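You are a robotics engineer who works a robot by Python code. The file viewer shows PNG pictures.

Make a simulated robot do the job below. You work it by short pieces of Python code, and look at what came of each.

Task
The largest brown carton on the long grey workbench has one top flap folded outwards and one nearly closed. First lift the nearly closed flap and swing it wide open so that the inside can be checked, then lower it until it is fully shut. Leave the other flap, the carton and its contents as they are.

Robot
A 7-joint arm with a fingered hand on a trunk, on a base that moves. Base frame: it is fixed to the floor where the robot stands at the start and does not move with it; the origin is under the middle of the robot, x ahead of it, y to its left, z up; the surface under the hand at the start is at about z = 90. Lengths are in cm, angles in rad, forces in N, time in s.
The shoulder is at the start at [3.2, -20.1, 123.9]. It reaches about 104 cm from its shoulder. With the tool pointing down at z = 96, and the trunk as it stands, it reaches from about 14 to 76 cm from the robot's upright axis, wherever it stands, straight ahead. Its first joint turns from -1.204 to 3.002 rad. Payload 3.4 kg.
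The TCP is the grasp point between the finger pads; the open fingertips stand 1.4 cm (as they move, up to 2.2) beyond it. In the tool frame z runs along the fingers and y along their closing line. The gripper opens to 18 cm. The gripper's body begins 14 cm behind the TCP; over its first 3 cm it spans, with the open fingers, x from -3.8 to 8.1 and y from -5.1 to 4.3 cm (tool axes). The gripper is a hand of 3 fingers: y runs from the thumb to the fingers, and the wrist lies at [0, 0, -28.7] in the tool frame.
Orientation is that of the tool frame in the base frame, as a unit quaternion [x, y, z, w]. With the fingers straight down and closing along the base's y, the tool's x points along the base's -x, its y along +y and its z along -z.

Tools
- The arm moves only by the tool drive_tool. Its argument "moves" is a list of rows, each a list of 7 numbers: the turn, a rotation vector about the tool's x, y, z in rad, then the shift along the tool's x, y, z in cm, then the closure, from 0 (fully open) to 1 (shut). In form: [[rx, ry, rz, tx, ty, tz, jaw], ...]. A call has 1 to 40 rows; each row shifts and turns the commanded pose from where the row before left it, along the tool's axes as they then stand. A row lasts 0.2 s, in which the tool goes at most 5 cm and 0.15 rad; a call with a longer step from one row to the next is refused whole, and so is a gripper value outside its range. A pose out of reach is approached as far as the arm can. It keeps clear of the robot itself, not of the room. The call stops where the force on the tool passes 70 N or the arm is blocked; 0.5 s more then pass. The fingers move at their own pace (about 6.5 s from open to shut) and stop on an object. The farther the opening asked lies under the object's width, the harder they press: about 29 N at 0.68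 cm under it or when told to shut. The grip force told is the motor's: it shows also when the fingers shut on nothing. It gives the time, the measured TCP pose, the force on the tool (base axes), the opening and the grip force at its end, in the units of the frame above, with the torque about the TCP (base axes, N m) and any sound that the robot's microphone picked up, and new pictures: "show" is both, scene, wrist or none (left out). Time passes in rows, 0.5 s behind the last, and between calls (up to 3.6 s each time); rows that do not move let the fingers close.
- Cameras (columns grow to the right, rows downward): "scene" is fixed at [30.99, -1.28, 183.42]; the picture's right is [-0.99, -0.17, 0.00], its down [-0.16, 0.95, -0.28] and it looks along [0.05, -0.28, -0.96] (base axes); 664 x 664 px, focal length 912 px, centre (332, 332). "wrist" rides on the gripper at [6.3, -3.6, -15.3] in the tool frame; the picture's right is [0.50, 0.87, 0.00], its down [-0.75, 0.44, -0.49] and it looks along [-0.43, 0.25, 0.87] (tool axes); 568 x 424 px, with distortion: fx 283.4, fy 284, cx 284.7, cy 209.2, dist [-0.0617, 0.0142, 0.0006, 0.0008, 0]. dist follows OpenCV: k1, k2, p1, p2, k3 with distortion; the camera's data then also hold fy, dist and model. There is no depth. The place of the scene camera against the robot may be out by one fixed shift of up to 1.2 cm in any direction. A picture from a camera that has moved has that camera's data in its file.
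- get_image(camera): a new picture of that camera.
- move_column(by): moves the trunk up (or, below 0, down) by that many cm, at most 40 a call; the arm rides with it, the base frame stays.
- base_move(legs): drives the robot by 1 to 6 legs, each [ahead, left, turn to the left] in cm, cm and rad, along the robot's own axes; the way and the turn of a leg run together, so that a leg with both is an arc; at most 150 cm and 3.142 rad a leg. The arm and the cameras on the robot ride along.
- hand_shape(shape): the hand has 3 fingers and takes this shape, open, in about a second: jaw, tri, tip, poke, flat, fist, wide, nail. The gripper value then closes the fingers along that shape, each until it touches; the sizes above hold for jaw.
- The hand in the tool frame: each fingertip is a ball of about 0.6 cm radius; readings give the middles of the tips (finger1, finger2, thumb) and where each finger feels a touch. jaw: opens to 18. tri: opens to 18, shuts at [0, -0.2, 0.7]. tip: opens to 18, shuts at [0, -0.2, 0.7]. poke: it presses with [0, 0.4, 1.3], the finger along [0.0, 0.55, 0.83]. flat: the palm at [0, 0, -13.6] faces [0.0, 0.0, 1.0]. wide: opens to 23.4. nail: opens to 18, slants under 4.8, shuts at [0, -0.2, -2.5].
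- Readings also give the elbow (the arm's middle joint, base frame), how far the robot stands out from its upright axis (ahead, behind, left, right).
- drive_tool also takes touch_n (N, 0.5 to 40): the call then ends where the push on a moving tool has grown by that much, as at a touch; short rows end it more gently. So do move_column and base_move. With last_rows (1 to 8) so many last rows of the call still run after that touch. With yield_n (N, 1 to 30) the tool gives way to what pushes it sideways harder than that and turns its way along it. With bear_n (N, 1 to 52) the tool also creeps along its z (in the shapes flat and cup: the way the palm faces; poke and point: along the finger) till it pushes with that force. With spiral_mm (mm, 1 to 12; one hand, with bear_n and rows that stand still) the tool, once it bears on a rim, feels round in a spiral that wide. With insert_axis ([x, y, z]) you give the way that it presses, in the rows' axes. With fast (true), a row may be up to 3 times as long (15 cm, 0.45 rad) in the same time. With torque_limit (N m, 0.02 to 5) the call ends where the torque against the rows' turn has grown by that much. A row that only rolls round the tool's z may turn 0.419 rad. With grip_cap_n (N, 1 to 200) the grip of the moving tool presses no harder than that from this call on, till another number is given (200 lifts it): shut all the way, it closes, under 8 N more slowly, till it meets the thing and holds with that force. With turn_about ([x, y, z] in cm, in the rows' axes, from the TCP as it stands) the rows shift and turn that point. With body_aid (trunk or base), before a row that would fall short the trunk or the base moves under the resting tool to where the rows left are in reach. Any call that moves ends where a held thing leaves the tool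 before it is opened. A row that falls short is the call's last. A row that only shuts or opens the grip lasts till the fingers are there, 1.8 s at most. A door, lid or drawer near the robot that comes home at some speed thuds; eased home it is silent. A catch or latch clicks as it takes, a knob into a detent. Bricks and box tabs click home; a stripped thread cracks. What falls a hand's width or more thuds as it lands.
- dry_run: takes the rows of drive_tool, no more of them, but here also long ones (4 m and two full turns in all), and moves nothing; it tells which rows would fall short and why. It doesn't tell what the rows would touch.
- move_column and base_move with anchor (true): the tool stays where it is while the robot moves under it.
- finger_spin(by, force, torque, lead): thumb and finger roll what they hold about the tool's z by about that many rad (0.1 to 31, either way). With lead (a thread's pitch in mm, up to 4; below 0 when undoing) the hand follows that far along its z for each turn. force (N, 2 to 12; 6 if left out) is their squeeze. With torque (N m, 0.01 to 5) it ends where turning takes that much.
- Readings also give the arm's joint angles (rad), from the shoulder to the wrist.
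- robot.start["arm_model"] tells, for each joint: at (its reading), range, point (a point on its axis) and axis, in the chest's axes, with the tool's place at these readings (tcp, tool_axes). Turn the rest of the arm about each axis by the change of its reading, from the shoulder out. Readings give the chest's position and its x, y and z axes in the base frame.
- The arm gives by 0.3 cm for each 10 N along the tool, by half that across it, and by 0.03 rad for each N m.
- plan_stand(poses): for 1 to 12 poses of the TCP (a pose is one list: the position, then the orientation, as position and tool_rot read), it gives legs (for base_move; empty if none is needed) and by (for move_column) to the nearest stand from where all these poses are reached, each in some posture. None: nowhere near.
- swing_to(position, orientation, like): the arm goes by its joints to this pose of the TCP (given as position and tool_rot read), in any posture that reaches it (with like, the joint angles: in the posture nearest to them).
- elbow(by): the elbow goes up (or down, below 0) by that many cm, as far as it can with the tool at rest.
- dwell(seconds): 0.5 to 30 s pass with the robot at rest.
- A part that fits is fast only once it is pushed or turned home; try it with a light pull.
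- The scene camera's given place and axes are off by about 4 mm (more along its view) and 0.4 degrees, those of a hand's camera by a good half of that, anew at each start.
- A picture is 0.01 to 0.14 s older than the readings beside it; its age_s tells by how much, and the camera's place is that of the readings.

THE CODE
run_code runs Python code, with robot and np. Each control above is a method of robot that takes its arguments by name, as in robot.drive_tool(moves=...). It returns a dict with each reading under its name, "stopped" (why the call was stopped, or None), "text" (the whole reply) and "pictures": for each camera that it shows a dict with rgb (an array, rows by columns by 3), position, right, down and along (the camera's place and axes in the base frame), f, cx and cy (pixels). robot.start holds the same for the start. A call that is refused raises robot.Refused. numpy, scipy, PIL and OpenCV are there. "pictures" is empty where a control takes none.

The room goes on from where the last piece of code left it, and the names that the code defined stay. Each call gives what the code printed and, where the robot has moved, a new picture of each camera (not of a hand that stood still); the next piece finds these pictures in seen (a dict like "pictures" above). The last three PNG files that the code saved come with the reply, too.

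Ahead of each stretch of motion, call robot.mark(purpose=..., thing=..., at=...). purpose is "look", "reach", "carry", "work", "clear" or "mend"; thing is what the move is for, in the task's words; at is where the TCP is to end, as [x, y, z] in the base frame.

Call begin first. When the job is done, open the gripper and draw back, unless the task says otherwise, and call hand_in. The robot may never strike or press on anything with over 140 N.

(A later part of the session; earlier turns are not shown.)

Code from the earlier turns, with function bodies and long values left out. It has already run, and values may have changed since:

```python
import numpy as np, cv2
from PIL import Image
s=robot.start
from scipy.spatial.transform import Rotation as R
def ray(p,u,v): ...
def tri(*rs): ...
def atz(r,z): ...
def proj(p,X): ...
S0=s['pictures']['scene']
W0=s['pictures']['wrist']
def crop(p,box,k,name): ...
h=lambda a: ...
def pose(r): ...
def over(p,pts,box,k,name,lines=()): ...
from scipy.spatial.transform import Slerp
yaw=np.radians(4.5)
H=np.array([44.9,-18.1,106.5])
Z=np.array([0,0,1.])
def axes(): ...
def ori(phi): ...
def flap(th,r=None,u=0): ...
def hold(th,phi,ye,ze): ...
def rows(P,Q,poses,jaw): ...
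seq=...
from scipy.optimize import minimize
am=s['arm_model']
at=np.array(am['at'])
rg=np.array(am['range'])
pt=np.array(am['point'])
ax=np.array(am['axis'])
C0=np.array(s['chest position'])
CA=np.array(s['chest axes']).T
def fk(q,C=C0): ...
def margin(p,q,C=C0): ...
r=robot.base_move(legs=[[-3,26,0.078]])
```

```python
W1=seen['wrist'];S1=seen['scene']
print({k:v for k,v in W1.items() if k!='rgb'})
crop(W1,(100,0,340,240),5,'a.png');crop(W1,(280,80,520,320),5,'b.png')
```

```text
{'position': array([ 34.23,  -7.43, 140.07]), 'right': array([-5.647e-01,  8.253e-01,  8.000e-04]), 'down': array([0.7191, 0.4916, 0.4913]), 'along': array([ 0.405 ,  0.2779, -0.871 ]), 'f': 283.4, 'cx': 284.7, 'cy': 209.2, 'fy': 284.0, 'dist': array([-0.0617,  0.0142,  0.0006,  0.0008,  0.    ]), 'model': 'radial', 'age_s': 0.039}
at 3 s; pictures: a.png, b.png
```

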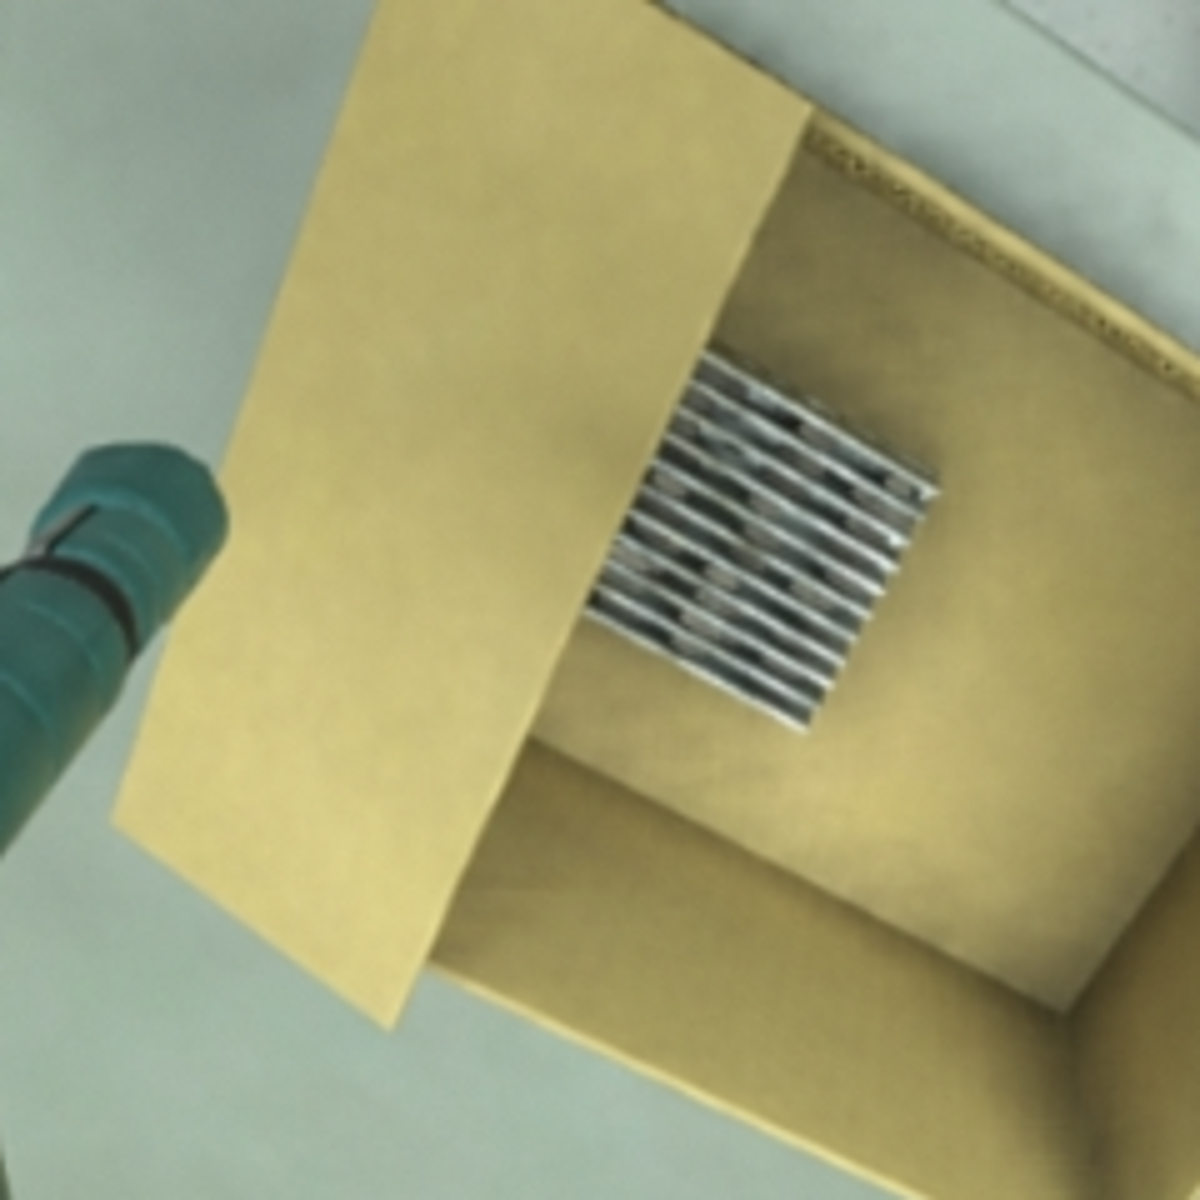

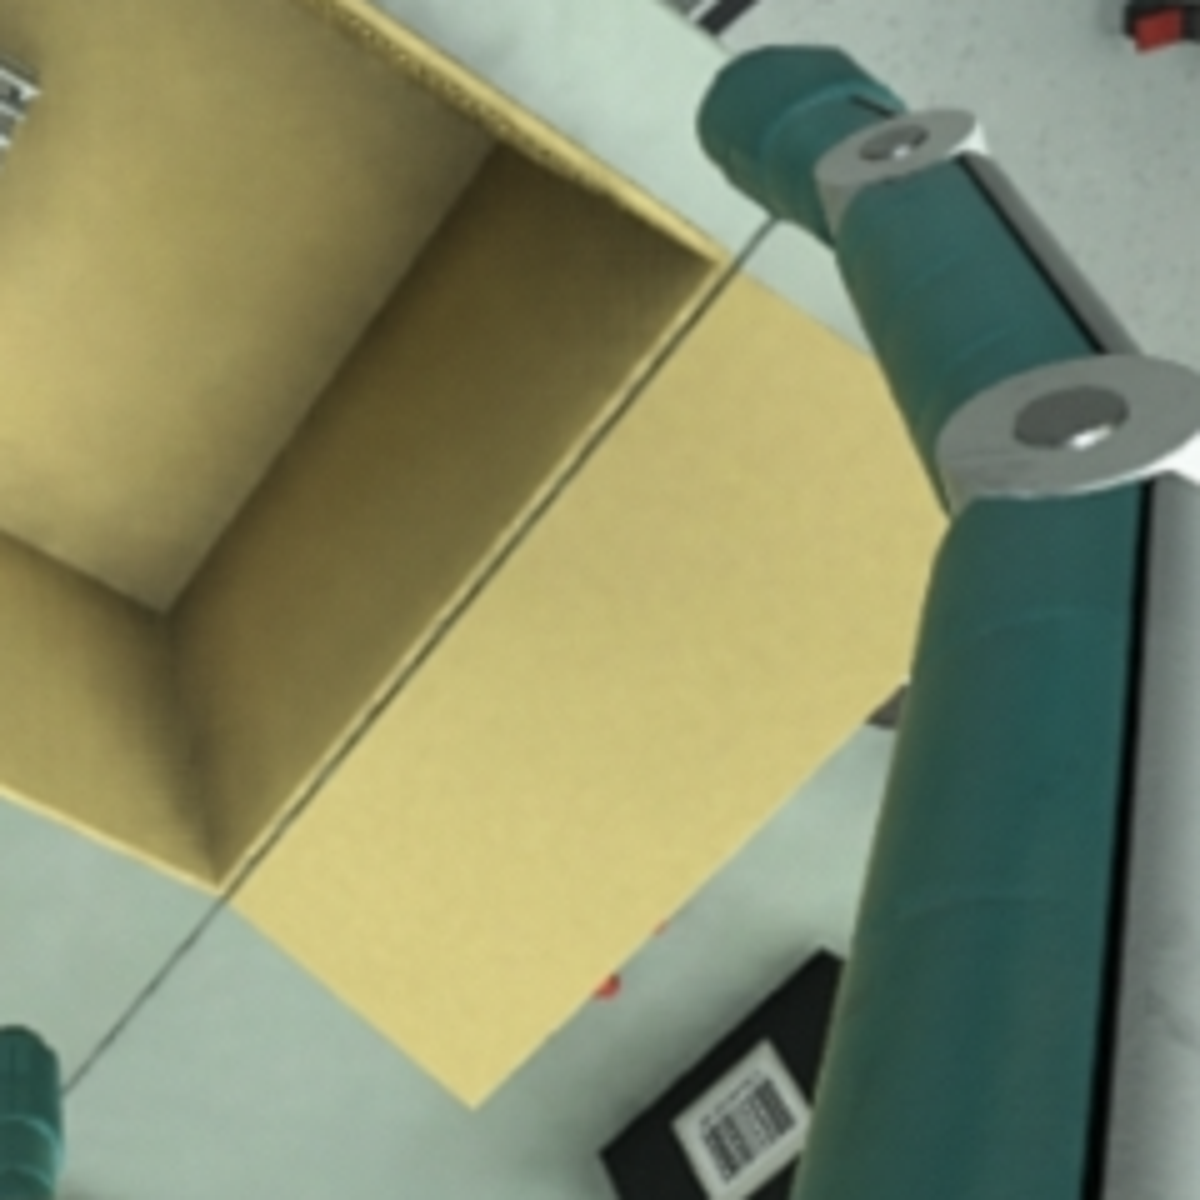

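```python
c=lambda x0,y0,k,u,v:(x0+u/k-.5,y0+v/k-.5)
obs={'hf':[(S0,c(0,340,4,305,94)),(W0,c(300,80,4,120,716)),(W1,c(100,0,5,111,823))],
'hn':[(S0,c(0,340,4,1302,186)),(W0,c(300,80,4,491,176))],
'ff':[(S0,c(0,340,4,191,461)),(W0,c(300,80,4,331,850)),(W1,c(100,0,5,391,1032))],
'fn':[(S0,c(0,340,4,1260,566)),(W1,c(100,0,5,813,105))],
'cn':[(S0,c(0,340,4,993,906)),(W1,c(100,0,5,942,491))],
'cf':[(S0,c(0,340,4,612,867)),(W1,c(100,0,5,806,733))]}
for k,v in obs.items():
    X,e=tri(*[ray(p,*u) for p,u in v]);print(k,X.round(2),np.round(e,2))
    if len(v)==3:
        X,e=tri(*[ray(p,*u) for p,u in v[1:]]);print('   wrist only',X.round(2),np.round(e,2))
for u in [(222,893),(730,258),(473,1110)]: print(atz(ray(W1,*c(280,80,5,*u)),106.2))
P,Q=pose(r)
seq=[hold(22,54,-.7,6),hold(22,54,-.7,-2),hold(60,72,.8,-1.4),hold(100,95,.8,-1.4),hold(150,122,-.5,-1.4),hold(90,100,-2,-1.4),hold(0,80,-1.5,1.3)]
print(robot.dry_run(moves=rows(P,Q,seq,.72))['text'])
```

```text
hf [ 55.92 -17.08 106.99] [0.38 0.1  0.37]
   wrist only [ 55.54 -17.31 107.42] [0.01 0.01]
hn [ 34.32 -18.58 106.52] [0.27 0.27]
ff [ 55.35  -8.59 110.02] [0.29 0.09 0.33]
   wrist only [ 55.    -8.87 110.4 ] [0.06 0.06]
fn [ 33.55  -9.44 117.38] [0.36 0.36]
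cn [39.84 -2.95 88.22] [0.09 0.09]
cf [49.58 -2.27 88.56] [0.02 0.02]
[ 53.65450731  13.12935512 106.2       ]
[ 31.46362774  11.29989479 106.2       ]
[ 56.2538952   26.12337144 106.2       ]
every row is in reach
fingertips at the last pose, as now bent (base frame): [[35.2, -3.3, 106.0], [51.8, -2.1, 106.1], [44.6, -16.8, 108.6]]
at 3 s; pictures: scene, wrist
```

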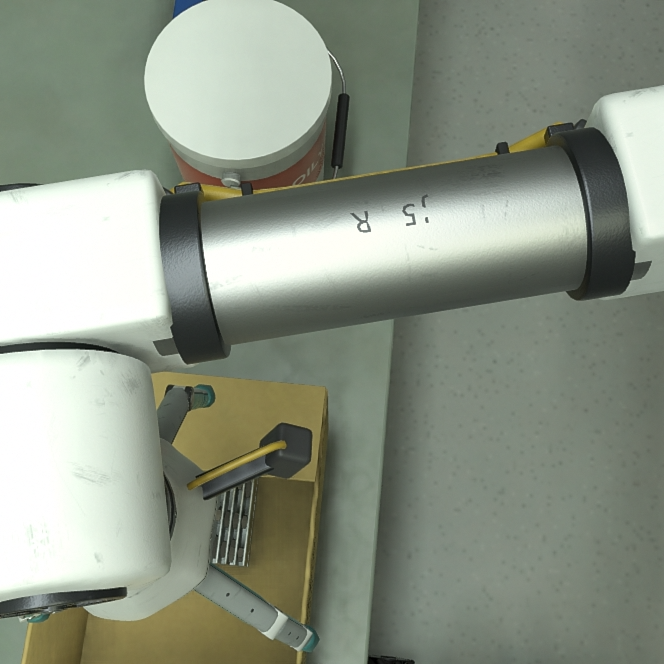

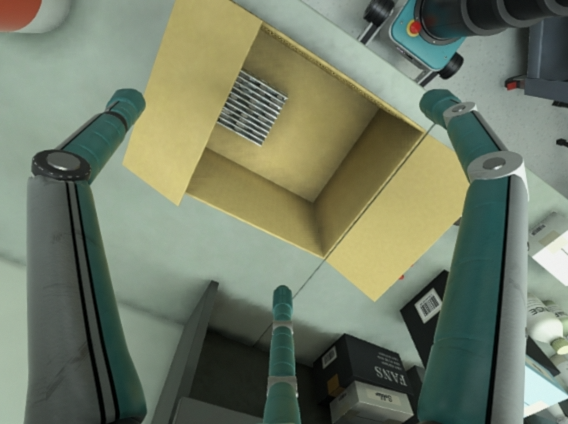

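```python
from scipy.optimize import least_squares
def adj(p,d):
    M=np.c_[p['right'],p['down'],p['along']];q=dict(p)
    q['position']=p['position']+M@d[:3];M=M@R.from_rotvec(d[3:]).as_matrix()
    q['right'],q['down'],q['along']=M.T;return q
P0,Q0=pose(s)
tips=[(P0+Q0.apply(s['fingertips'][0]),c(80,0,4,1090,858)),(P0+Q0.apply(s['fingertips'][1]),c(80,0,4,165,708))]
def model(x):
    a=np.array([np.cos(x[3]),np.sin(x[3]),0]);b=np.cross(Z,a);e=x[4]*(np.cos(x[5])*b+np.sin(x[5])*Z);w=x[6]/2*a
    return {'hf':x[:3]+w,'hn':x[:3]-w,'ff':x[:3]+w+e,'fn':x[:3]-w+e}
def res(x):
    m=model(x);o=[]
    cam={id(S0):adj(S0,x[7:13]),id(W0):adj(W0,x[13:19]+x[19:25]),id(W1):adj(W1,x[13:19]+x[25:31])}
    for k in m:
        for p,u in obs[k]: o+=list((proj(cam[id(p)],m[k])-u)/.6)
    for X,u in tips: o+=list((proj(cam[id(S0)],X)-u)/2)
    o+=list(x[7:10]/.7)+list(x[10:13]/.005)+list(x[13:16]/.2)+list(x[16:19]/.003)
    for i in (19,25): o+=list(x[i:i+3]/.07)+list(x[i+3:i+6]/.002)
    return o
f=least_squares(res,np.r_[H,yaw,9.1,.38,21.8,np.zeros(24)]);x=f.x
print(x[:7].round(3),np.degrees(x[[3,5]]),x[7:19].round(3),f.cost)
print(np.sqrt(np.diag(np.linalg.inv(f.jac.T@f.jac)))[:7].round(3))
H=x[:3].copy();yaw=x[3];L=x[4];th0=np.degrees(x[5]);Wd=x[6];dS=x[7:13];dW=x[13:19]
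```

```text
[ 4.48550e+01 -1.81010e+01  1.07296e+02  7.80000e-02  9.03400e+00
  3.51000e-01  2.16270e+01] [ 4.49693051 20.12845826] [ 0.44  -0.434 -0.1    0.001  0.001 -0.003 -0.027  0.038  0.099  0.
  0.001 -0.   ] 3.324470843770006
[0.124 0.132 0.276 0.003 0.066 0.011 0.116]
at 3 s; pictures: none, as the robot has not moved
```

```python
def line(P,Q,p,q,n,ease=True):
    sl=Slerp([0,1],R.concatenate([Q,q]));out=[]
    for i in range(1,n+1):
        t=i/n
        if ease:t=.5*t+.5*t*t*(3-2*t)
        out.append((P+(p-P)*t,sl(t)))
    return out
JAW=.72
p,q=hold(th0,54,-.7,4.5)
robot.mark(purpose="reach",thing="free edge of the nearly closed flap",at=[*map(float,p)])
r=robot.drive_tool(moves=rows(P,Q,line(P,Q,p,q,20),JAW))
print(p,q.as_quat());print(r['text']);Pc,Qc=p,q
```

```text
[ 43.93786557  -6.44375374 113.63371443] [-0.03731285  0.95032429 -0.30877908  0.01212368]
t: 7.9
position: [43.61, -6.48, 113.64]
tool_rot: [-0.035, 0.951, -0.308, 0.015]
wrist_force: [0.9, 0.3, 0.2]
moment: [-0.02, -0.01, 0.03]
gripper_width: 5.09
gripper_force: 0.1
shape: jaw
fingertips: [[2.76, 1.58, 0.65], [-2.71, 1.63, 0.73], [-0.07, -3.19, 0.62]]
joint angles: [-0.508, 2.461, 0.618, 1.88, -1.36, 1.684, 2.335]
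elbow: [20.93, -15.09, 149.25]
joints allow a turn about the tool's z of: [0.698, -5.236]
trunk travel left (down, up): [-34.5, 19.7]
robot x, y, heading: [-3.99, 26.08, 0.074]
stands out: [54.6, 27.1, 26.0, 52.1]
chest position: [-2.53, 25.26, 123.96]
chest axes: [[0.9961, 0.078, -0.0413], [-0.0779, 0.997, 0.0044], [0.0416, -0.0011, 0.9991]]
at 8 s; pictures: scene, wrist
```

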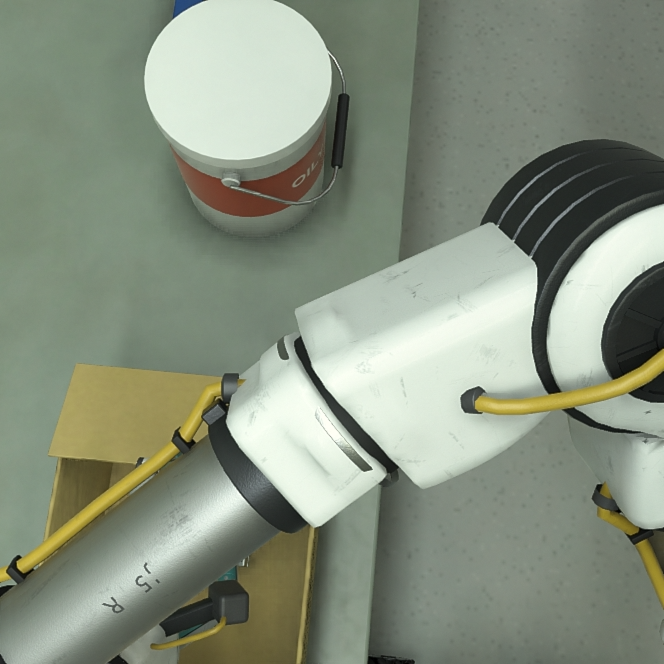

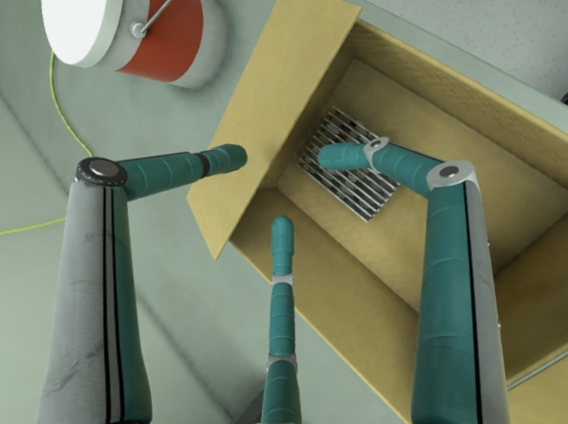

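```python
W2=seen['wrist'];S2=seen['scene']
def corners(th): return [flap(th,r_,u) for r_ in (0,L) for u in (-Wd/2,Wd/2)]
over(adj(W2,dW),corners(th0)+[flap(th0,L,u) for u in (-2.7,0,2.7)]+[flap(0,rr,u) for rr in (9,15) for u in (-Wd/2,Wd/2)],(160,0,440,290),4,'a.png')
crop(W2,(160,0,440,290),4,'b.png')
```

```text
at 8 s; pictures: a.png, b.png
```

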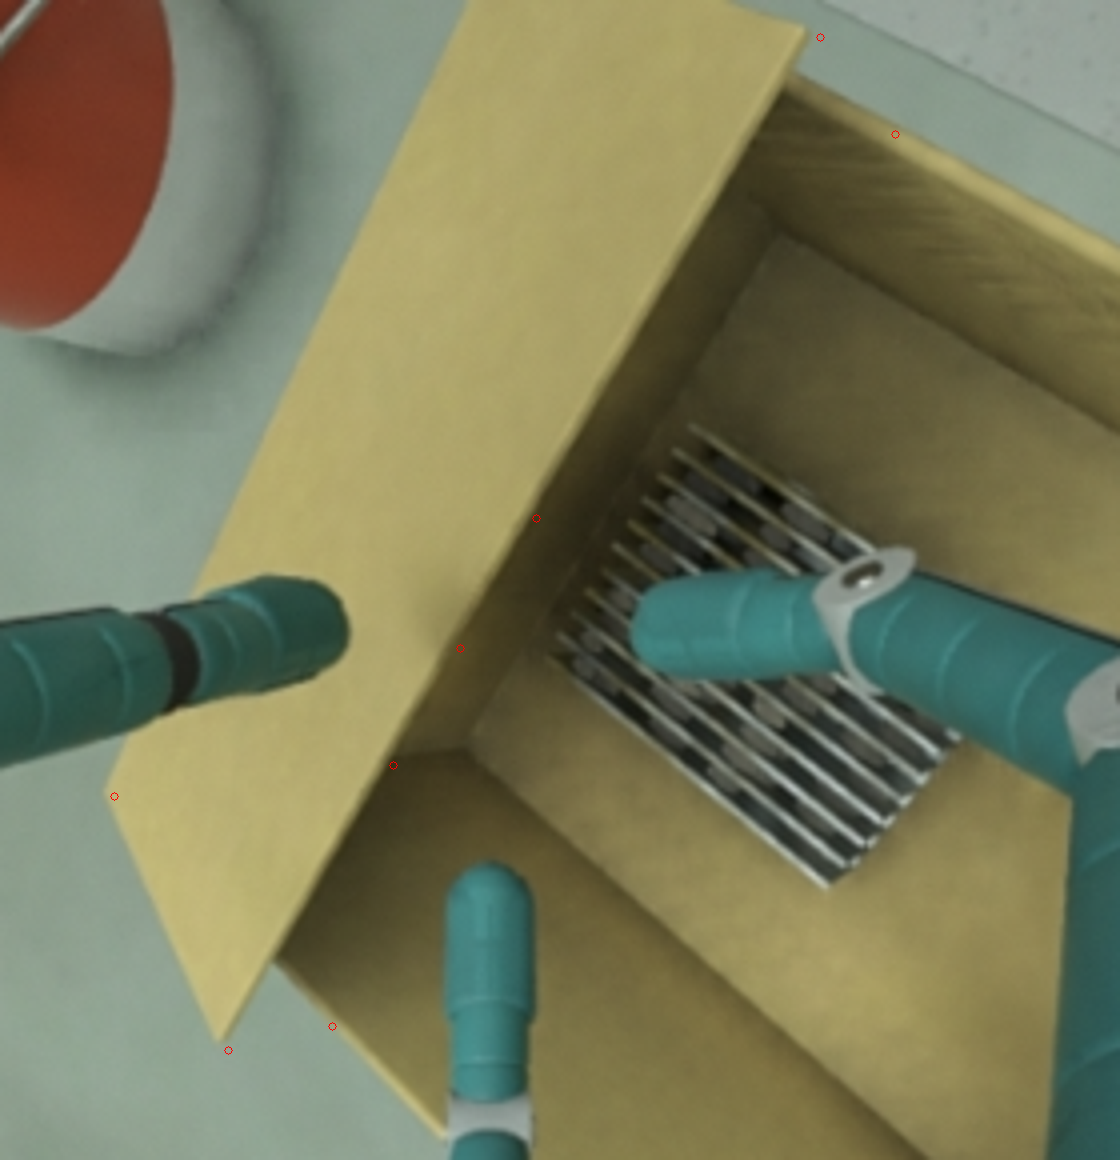

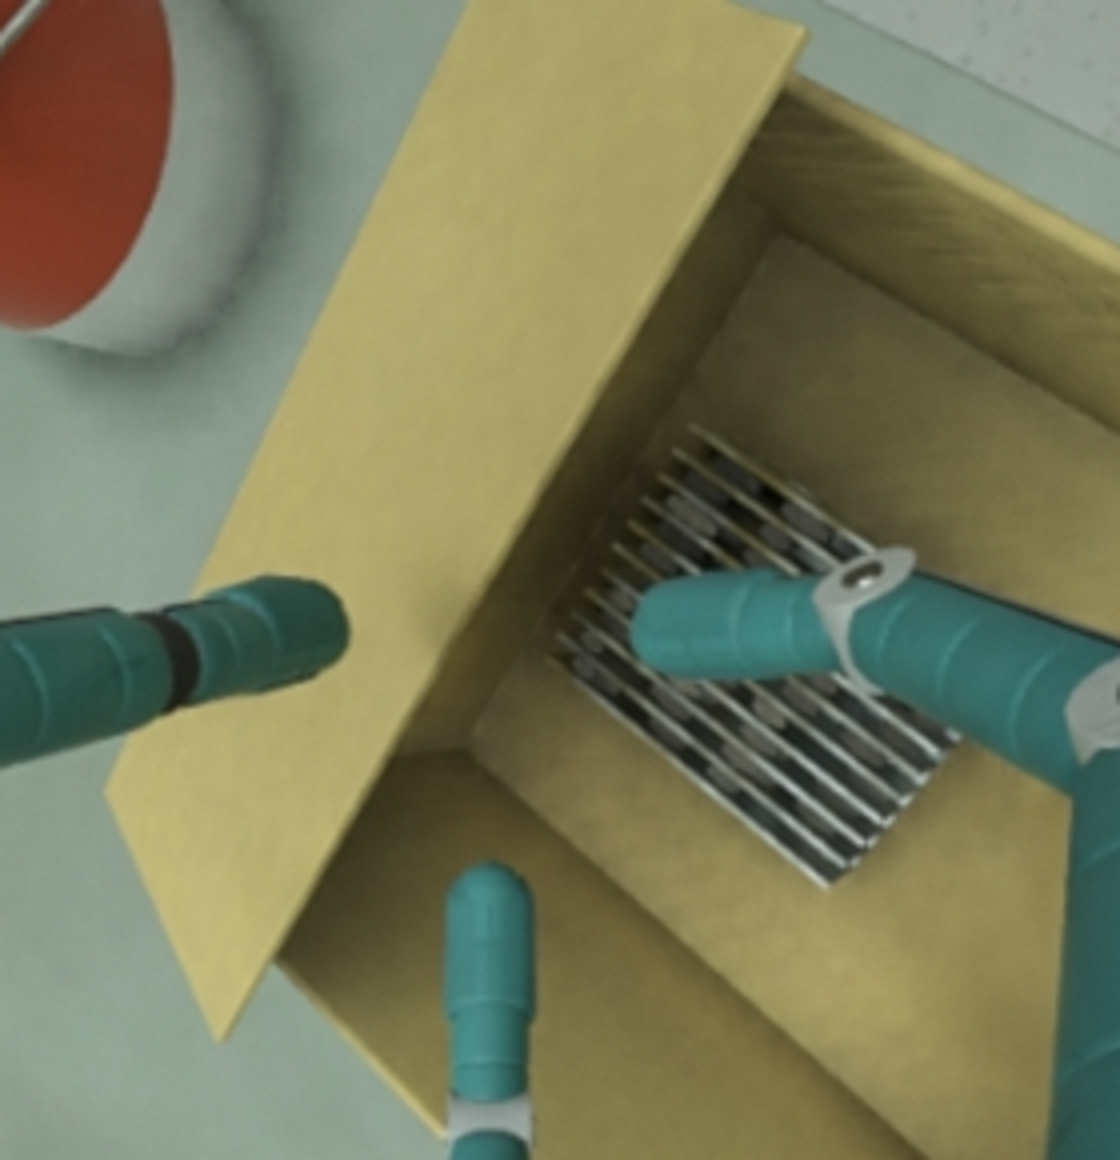

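```python
obs['hf'].append((W2,c(160,0,4,104,792)));obs['ff'].append((W2,c(160,0,4,219,1042)));obs['fn'].append((W2,c(160,0,4,803,26)))
def res(x):
    m=model(x);o=[]
    cam={id(S0):adj(S0,x[7:13]),id(W0):adj(W0,x[13:19]+x[19:25]),id(W1):adj(W1,x[13:19]+x[25:31]),id(W2):adj(W2,x[13:19]+x[31:37])}
    for k in m:
        for p,u in obs[k]: o+=list((proj(cam[id(p)],m[k])-u)/.6)
    for X,u in tips: o+=list((proj(cam[id(S0)],X)-u)/2)
    o+=list(x[7:10]/.7)+list(x[10:13]/.005)+list(x[13:16]/.2)+list(x[16:19]/.003)
    for i in (19,25,31): o+=list(x[i:i+3]/.07)+list(x[i+3:i+6]/.002)
    return o
f=least_squares(res,np.r_[x,np.zeros(6)]);x=f.x
print(x[:7].round(3),np.degrees(x[[3,5]]),x[7:19].round(3),f.cost)
print(np.sqrt(np.diag(np.linalg.inv(f.jac.T@f.jac)))[:7].round(3))
H=x[:3].copy();yaw=x[3];L=x[4];th0=np.degrees(x[5]);Wd=x[6];dS=x[7:13];dW=x[13:19]
P,Q=pose(r)
e=np.array([.866,.5,0]);n=np.array([.5,-.866,0])
for nm,u,off in [('dip',c(160,0,4,862,573),.7),('pip',(449,171),.8),('tip end',c(160,0,4,632,630),0),('tip c',c(160,0,4,672,630),0)]:
    o,d=ray(adj(W2,dW),*u);o=Q.inv().apply(o-P);d=Q.inv().apply(d)
    X=o+d*(off-o@n)/(d@n);print(nm,X@e,X[2])
# rim heights, far wall
a,b=axes()
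for p_,u in [(W2,c(160,0,4,277,965)),(W2,c(160,0,4,440,1137)),(W1,c(280,80,5,222,893)),(W1,c(100,0,5,428,968)),(W0,c(300,80,4,372,810))]:
    o,d=ray(adj(p_,dW),*u);X=o+d*((H-o)@a+Wd/2)/(d@a);print('rim',X.round(2))
```

```text
[ 4.48030e+01 -1.80840e+01  1.07616e+02  7.90000e-02  8.97400e+00
  3.47000e-01  2.15310e+01] [ 4.51615224 19.87930719] [ 0.459 -0.423 -0.028  0.002  0.001 -0.003  0.029  0.139 -0.036  0.
  0.001  0.   ] 4.997719906857367
[0.115 0.11  0.157 0.003 0.056 0.008 0.091]
dip 5.404752129962011 -2.038462565850999
pip 6.414754966119348 -7.1129821177503505
tip end 2.4319734054765623 1.9527409230714365
tip c 3.0109163316836036 1.1140328724206885
rim [ 54.99 -10.28 107.4 ]
rim [ 54.52  -4.33 107.42]
rim [ 53.17  12.7  107.19]
rim [ 54.88  -8.88 107.29]
rim [ 54.64  -5.87 107.43]
at 8 s; pictures: none, as the robot has not moved
```

```python
FT=np.array([0,1.6,.7]);TT=np.array([0,-3.19,.62])
def put(pt_tool,th,rho,nrm,phi):
    a,b=axes();t=np.radians(th);q=ori(phi)
    return flap(th,rho)+nrm*(-np.sin(t)*b+np.cos(t)*Z)-q.apply(pt_tool),q
P,Q=pose(r)
p,q=put(FT,th0,6.9,-2.3,54)
robot.mark(purpose="reach",thing="free edge of the nearly closed flap",at=[*map(float,p)])
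r=robot.drive_tool(moves=rows(P,Q,line(P,Q,p,q,10),JAW),touch_n=4,show='wrist');Pc,Qc=p,q
print(p,r['text']);W3=r['pictures']['wrist'];crop(W3,(0,0,568,424),2,'a.png')
phi_o=lambda th:54+(th-15)*(118-54)/(145-15)
if not r['stopped']:
    path=[put(FT,th,7.0,-.9,phi_o(th)) for th in np.linspace(13,85,20)]
    robot.mark(purpose="work",thing="lift the nearly closed flap and swing it wide open",at=[*map(float,path[-1][0])])
    r=robot.drive_tool(moves=rows(Pc,Qc,path,JAW),touch_n=5);Pc,Qc=path[-1]
    print(Pc,r['text'])
```

```text
[ 44.29993204 -11.71540578 109.30560043] t: 11.2
position: [44.31, -11.74, 109.33]
tool_rot: [-0.041, 0.951, -0.307, 0.01]
wrist_force: [1.0, 0.3, 0.4]
moment: [0.0, -0.03, -0.01]
gripper_width: 5.09
gripper_force: 0.0
shape: jaw
fingertips: [[2.76, 1.58, 0.65], [-2.71, 1.63, 0.73], [-0.07, -3.19, 0.62]]
joint angles: [-0.531, 2.358, 0.536, 1.897, -1.482, 1.628, 2.288]
elbow: [20.39, -18.61, 146.48]
joints allow a turn about the tool's z of: [0.698, -5.236]
trunk travel left (down, up): [-34.5, 19.7]
robot x, y, heading: [-3.99, 26.08, 0.074]
stands out: [54.7, 27.1, 26.0, 55.5]
chest position: [-2.53, 25.23, 123.97]
chest axes: [[0.9961, 0.078, -0.0413], [-0.0779, 0.997, 0.0047], [0.0415, -0.0014, 0.9991]]
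[ 44.80874404 -18.1572571  115.25312904] t: 15.8
position: [44.84, -18.19, 115.3]
tool_rot: [-0.042, 0.999, -0.013, -0.001]
wrist_force: [0.4, 0.9, 0.4]
moment: [0.0, 0.0, 0.0]
gripper_width: 5.1
gripper_force: 0.2
shape: jaw
fingertips: [[2.76, 1.58, 0.65], [-2.85, 1.48, 0.67], [-0.07, -3.19, 0.62]]
touch: [[2.74, 0.97, 0.68], -, -]
joint angles: [-0.326, 1.95, 0.553, 1.534, -1.251, 1.744, 1.724]
elbow: [11.71, -28.54, 137.48]
joints allow a turn about the tool's z of: [1.571, -4.712]
trunk travel left (down, up): [-34.5, 19.7]
robot x, y, heading: [-3.99, 26.07, 0.074]
stands out: [52.4, 27.1, 26.0, 63.3]
chest position: [-2.52, 25.2, 123.97]
chest axes: [[0.9961, 0.0781, -0.0405], [-0.0779, 0.9969, 0.006], [0.0408, -0.0028, 0.9992]]
at 16 s; pictures: scene, wrist, a.png
```

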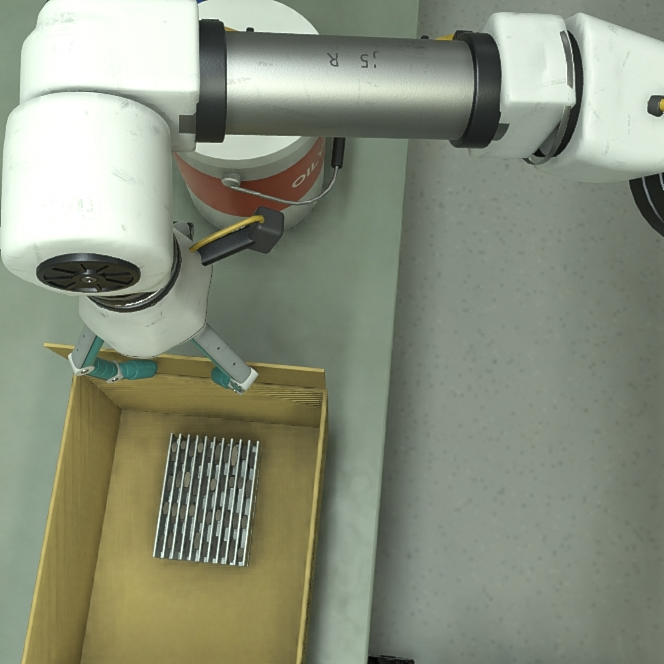

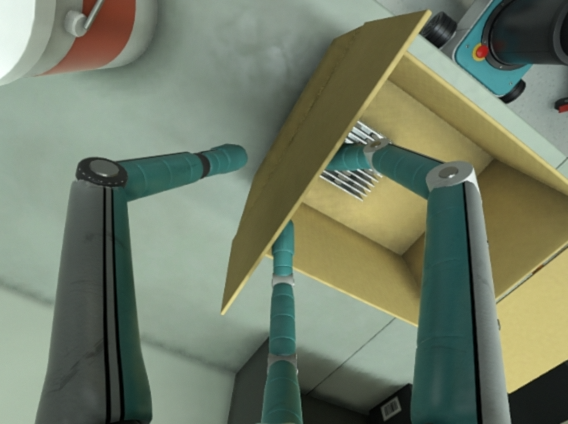

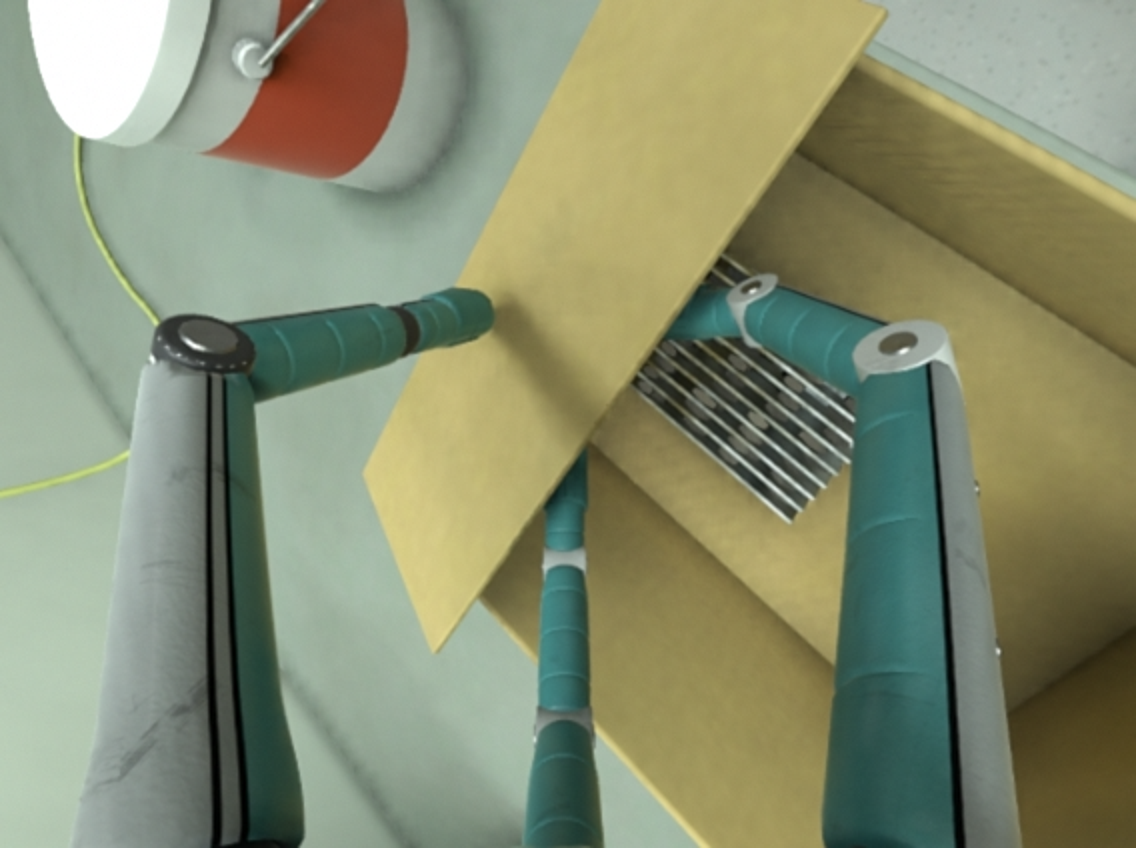

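```python
W4=seen['wrist'];S4=seen['scene']
def side(p_,d_,u,sg):
    a,b=axes();o,d=ray(adj(p_,d_),*u);X=o+d*((H-o)@a+sg*Wd/2)/(d@a)-H
    return np.round([X@b,X[2],np.hypot(X@b,X[2]),np.degrees(np.arctan2(X[2],X@b))],2)
print(side(W4,dW,(220,314),1),side(W4,dW,(428,9),-1),side(W4,dW,(231.5,241),1),side(W4,dW,(364,22),-1))
over(adj(W4,dW),corners(85),(190,0,470,330),4,'a.png')
Image.fromarray(np.hstack([S0['rgb'][320:,:360],S4['rgb'][320:,:360]])).resize((1440,688),Image.BICUBIC).save('b.png')
path=[put(FT,th,7.0,-.9,phi_o(th)) for th in np.linspace(85,145,17)[1:]]
print(robot.dry_run(moves=rows(Pc,Qc,path,JAW))['text'])
```

```text
[ 0.77  8.65  8.68 84.9 ] [ 0.7   8.97  8.99 85.51] [-5.0000e-02 -1.5000e-01  1.5000e-01 -1.0802e+02] [-5.0000e-02 -1.0000e-01  1.1000e-01 -1.1603e+02]
every row is in reach
fingertips at the last pose, as now bent (base frame): [[42.7, -23.4, 112.4], [48.1, -22.9, 112.4], [45.7, -27.4, 110.2]]
at 16 s; pictures: scene, wrist, a.png, b.png
```

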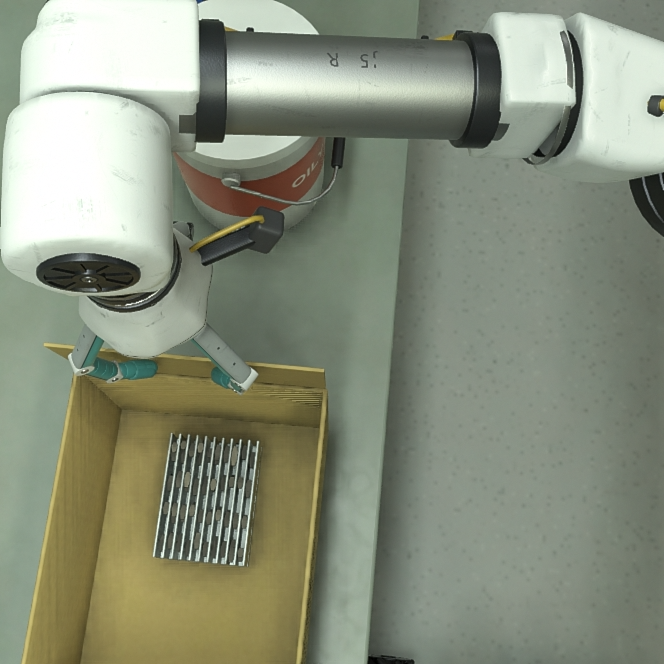

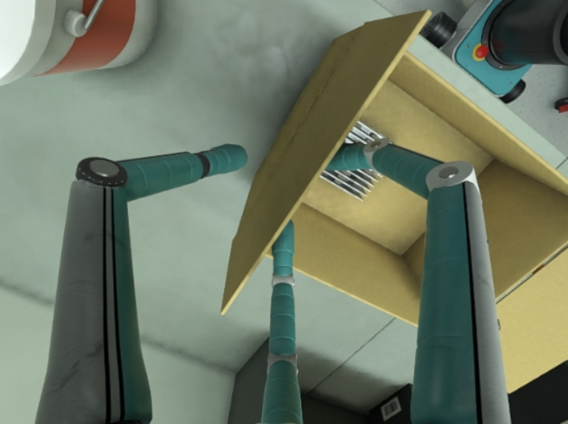

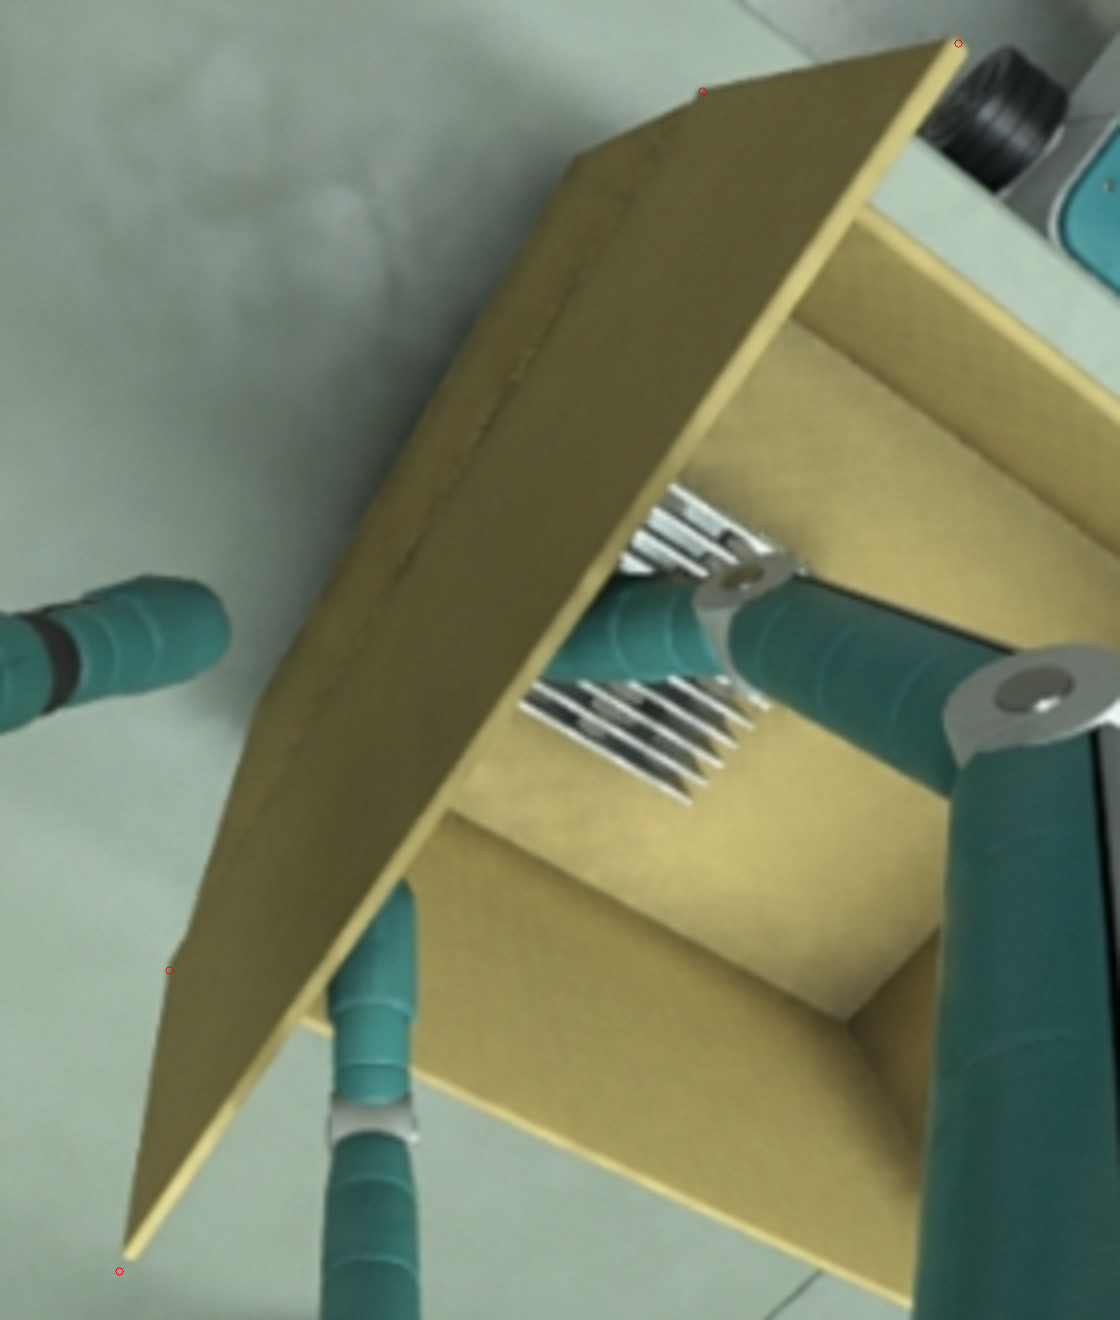

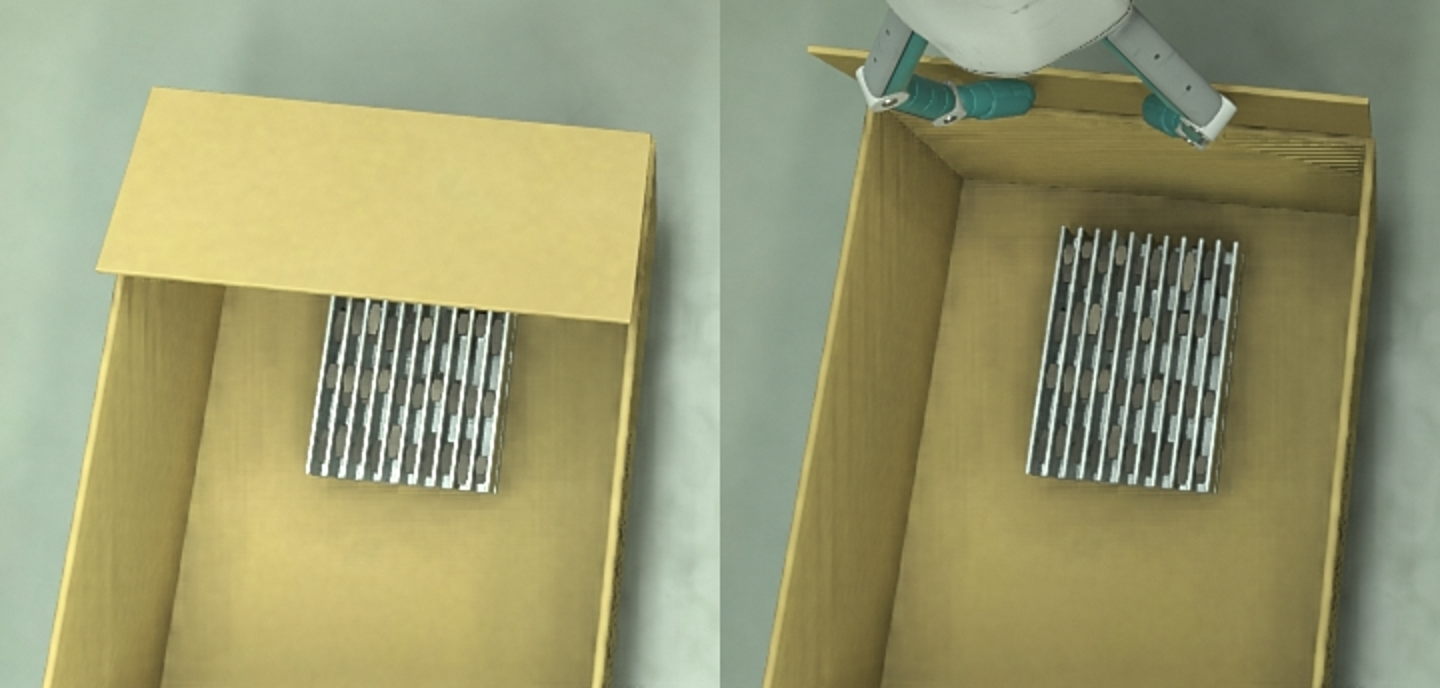

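```python
A=side(W1,dW,c(280,80,5,230,903),1);B=side(W1,dW,c(280,80,5,473,1110),1);print('other flap',A,B,np.degrees(np.arctan2(B[1]-A[1],-(B[0]-A[0]))))
for z in (108,109,110,111,112):
    out=[]
    for cc in (np.array([atz(ray(adj(W0,dW),*h(u)),z) for u in [(133,170),(270,23),(470,230),(335,369),(400,70),(220,332)]]),np.array([atz(ray(adj(S0,dS),*h(u)),z) for u in [(293,200),(465,320),(663,150),(590,22),(350,280),(600,265)]])):
        k=np.linalg.lstsq(np.c_[2*cc[:,:2],np.ones(len(cc))],(cc[:,:2]**2).sum(1),rcond=None)[0]
        out.append((k[:2].round(1),np.sqrt(k[2]+k[0]**2+k[1]**2).round(1)))
    print(z,out)
P,Q=pose(r)
X,e=tri(ray(adj(S4,dS),243,386),ray(adj(W4,dW),449,171));X=Q.inv().apply(X-P);print('knuckle',X,np.hypot(*X[:2]),e)
ts=np.linspace(0,1,19)[1:]
path=[put(FT,85+70*t,7.0-1.8*t,-.9,phi_o(85)+(118-phi_o(85))*t) for t in ts]
for p,q in path[-7::2]: print((p+q.apply([0,-8.3,-6])).round(1),(p+q.apply(TT)).round(1))
print(robot.dry_run(moves=rows(Pc,Qc,path,JAW))['text'])
```

```text
other flap [30.26 -0.11 30.26 -0.21] [37.9   4.42 38.16  6.66] 149.3349443815839
108 [(array([ 47.8, -46.2]), np.float64(9.2)), (array([ 47.6, -47.1]), np.float64(8.8))]
109 [(array([ 47.4, -45.9]), np.float64(9.0)), (array([ 47.3, -46.5]), np.float64(8.7))]
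110 [(array([ 47. , -45.6]), np.float64(8.7)), (array([ 47.1, -45.9]), np.float64(8.6))]
111 [(array([ 46.7, -45.3]), np.float64(8.4)), (array([ 46.9, -45.3]), np.float64(8.5))]
112 [(array([ 46.3, -44.9]), np.float64(8.1)), (array([ 46.7, -44.7]), np.float64(8.3))]
knuckle [ 5.73786092  3.58021663 -5.84018234] 6.76320922571879 [np.float64(0.313697217670732), np.float64(0.31369721767072867)]
[ 46.  -32.7 115.8] [ 45.4 -25.8 111.1]
[ 46.  -33.4 114.6] [ 45.4 -26.2 110.3]
[ 46.1 -33.9 113.2] [ 45.5 -26.5 109.4]
[ 46.1 -34.3 111.9] [ 45.5 -26.7 108.5]
every row is in reach
fingertips at the last pose, as now bent (base frame): [[42.6, -22.5, 110.7], [48.1, -22.0, 110.7], [45.6, -26.5, 108.4]]
at 16 s; pictures: scene, wrist
```

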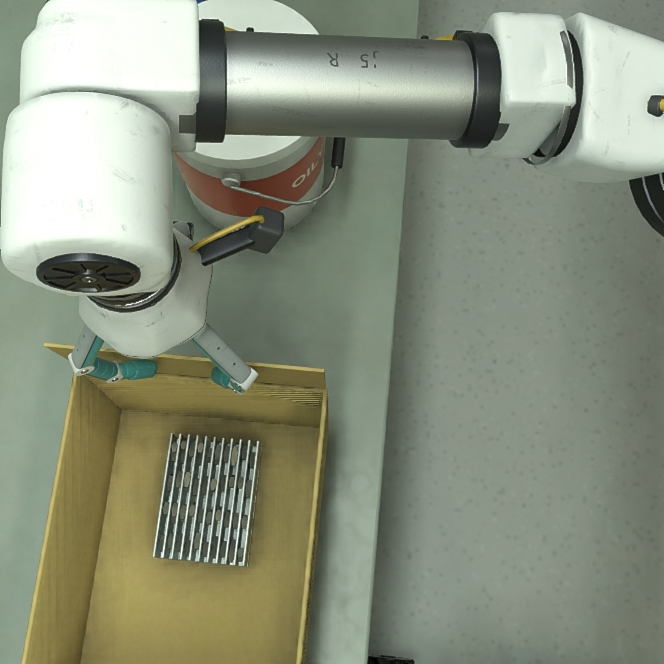

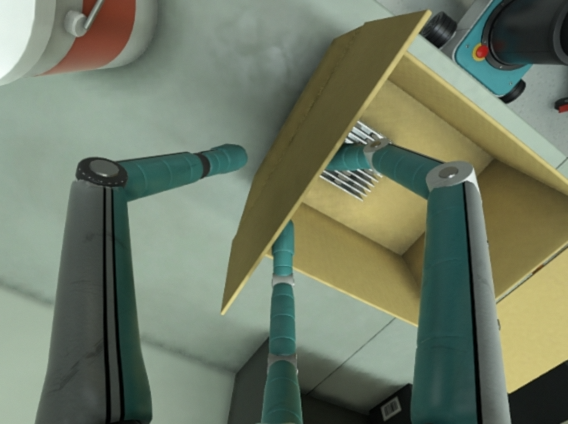

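```python
ts=np.linspace(0,1,17)[1:]
path=[put(FT,85+61*t,7.0-1.6*t,-.9,phi_o(85)+(116-phi_o(85))*t) for t in ts]
robot.mark(purpose="work",thing="swing the flap wide open",at=[*map(float,path[-1][0])])
r=robot.drive_tool(moves=rows(Pc,Qc,path,JAW),touch_n=3.5);Pc,Qc=path[-1]
print(Pc,r['stopped'],r['text'])
```

```text
[ 45.25319236 -23.78422727 111.30903936] None t: 19.7
position: [45.59, -23.58, 111.32]
tool_rot: [-0.04, 0.974, 0.224, -0.011]
wrist_force: [-0.1, 0.4, 0.5]
moment: [0.0, -0.01, 0.01]
gripper_width: 5.1
gripper_force: 0.0
shape: jaw
fingertips: [[2.76, 1.58, 0.65], [-2.85, 1.48, 0.67], [-0.07, -3.19, 0.62]]
joint angles: [-0.489, 1.813, 0.52, 1.138, -0.941, 1.768, 1.321]
elbow: [11.22, -29.94, 132.16]
joints allow a turn about the tool's z of: [1.745, -4.363]
trunk travel left (down, up): [-34.5, 19.7]
robot x, y, heading: [-3.99, 26.08, 0.074]
stands out: [52.6, 27.1, 26.0, 77.3]
chest position: [-2.66, 25.08, 123.93]
chest axes: [[0.9961, 0.0781, -0.0404], [-0.0779, 0.9969, 0.0067], [0.0408, -0.0035, 0.9992]]
at 20 s; pictures: scene, wrist
```

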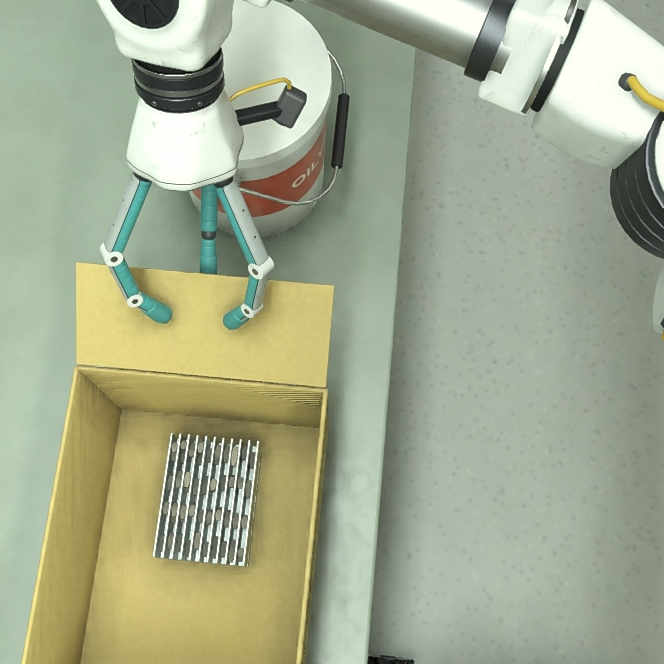

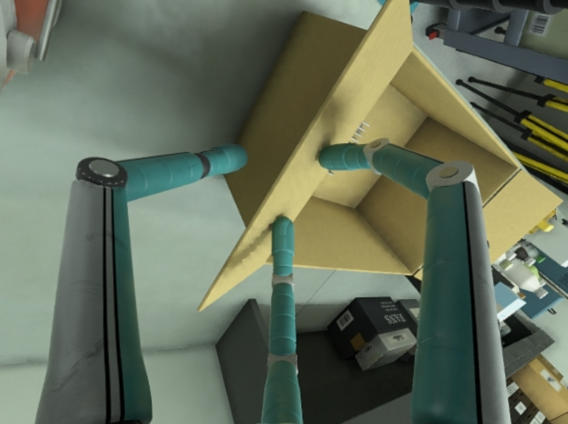

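```python
W5=seen['wrist'];S5=seen['scene']
print('open',side(W5,dW,(198,310),1))
robot.mark(purpose="look",thing="inside of the open carton",at=[*map(float,Pc)])
r=robot.dwell(seconds=1.5);print(r['position'])
phi_c=lambda th:80+36*th/146
p,q=put(TT,146,7.0,.9,116)
path=line(Pc,Qc,p,q,5,False)+[put(TT,th,7.0+.3*(1-th/146),.6,phi_c(th)) for th in list(np.linspace(146,6,32)[1:])+[3.5,1.5,0]]
robot.mark(purpose="work",thing="lower the flap until it is fully shut",at=[*map(float,path[-1][0])])
r=robot.drive_tool(moves=rows(Pc,Qc,path,JAW),touch_n=3.5);Pc,Qc=path[-1]
print(Pc,r['stopped'],r['text'])
```

```text
open [ -7.12   4.67   8.52 146.76]
[45.6, -23.58, 111.36]
[ 43.97227479  -7.56707733 108.27214499] stopped in row 39: the force on the tool changed by as much as was asked; the commanded pose now lies on the row's line, as far along as the tool got t: 31.0
position: [44.06, -7.47, 108.7]
tool_rot: [-0.039, 0.996, -0.086, 0.0]
wrist_force: [0.4, 0.4, 3.1]
moment: [-0.12, 0.0, 0.01]
gripper_width: 5.12
gripper_force: 0.1
shape: jaw
fingertips: [[2.76, 1.58, 0.65], [-2.85, 1.48, 0.67], [-0.07, -3.19, 0.62]]
touch: [-, -, [-0.1, -3.42, 1.4]]
joint angles: [-0.454, 2.147, 0.532, 1.82, -1.244, 1.508, 2.087]
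elbow: [16.24, -24.24, 142.38]
joints allow a turn about the tool's z of: [1.047, -5.061]
trunk travel left (down, up): [-34.5, 19.7]
robot x, y, heading: [-4.0, 26.08, 0.074]
stands out: [53.4, 27.1, 26.0, 60.7]
chest position: [-2.49, 25.4, 123.86]
chest axes: [[0.9961, 0.0781, -0.0413], [-0.0779, 0.9969, 0.0049], [0.0416, -0.0017, 0.9991]]
heard: thud
stopped in row 39: the force on the tool changed by as much as was asked; the commanded pose now lies on the row's line, as far along as the tool got
at 31 s; pictures: scene, wrist
```

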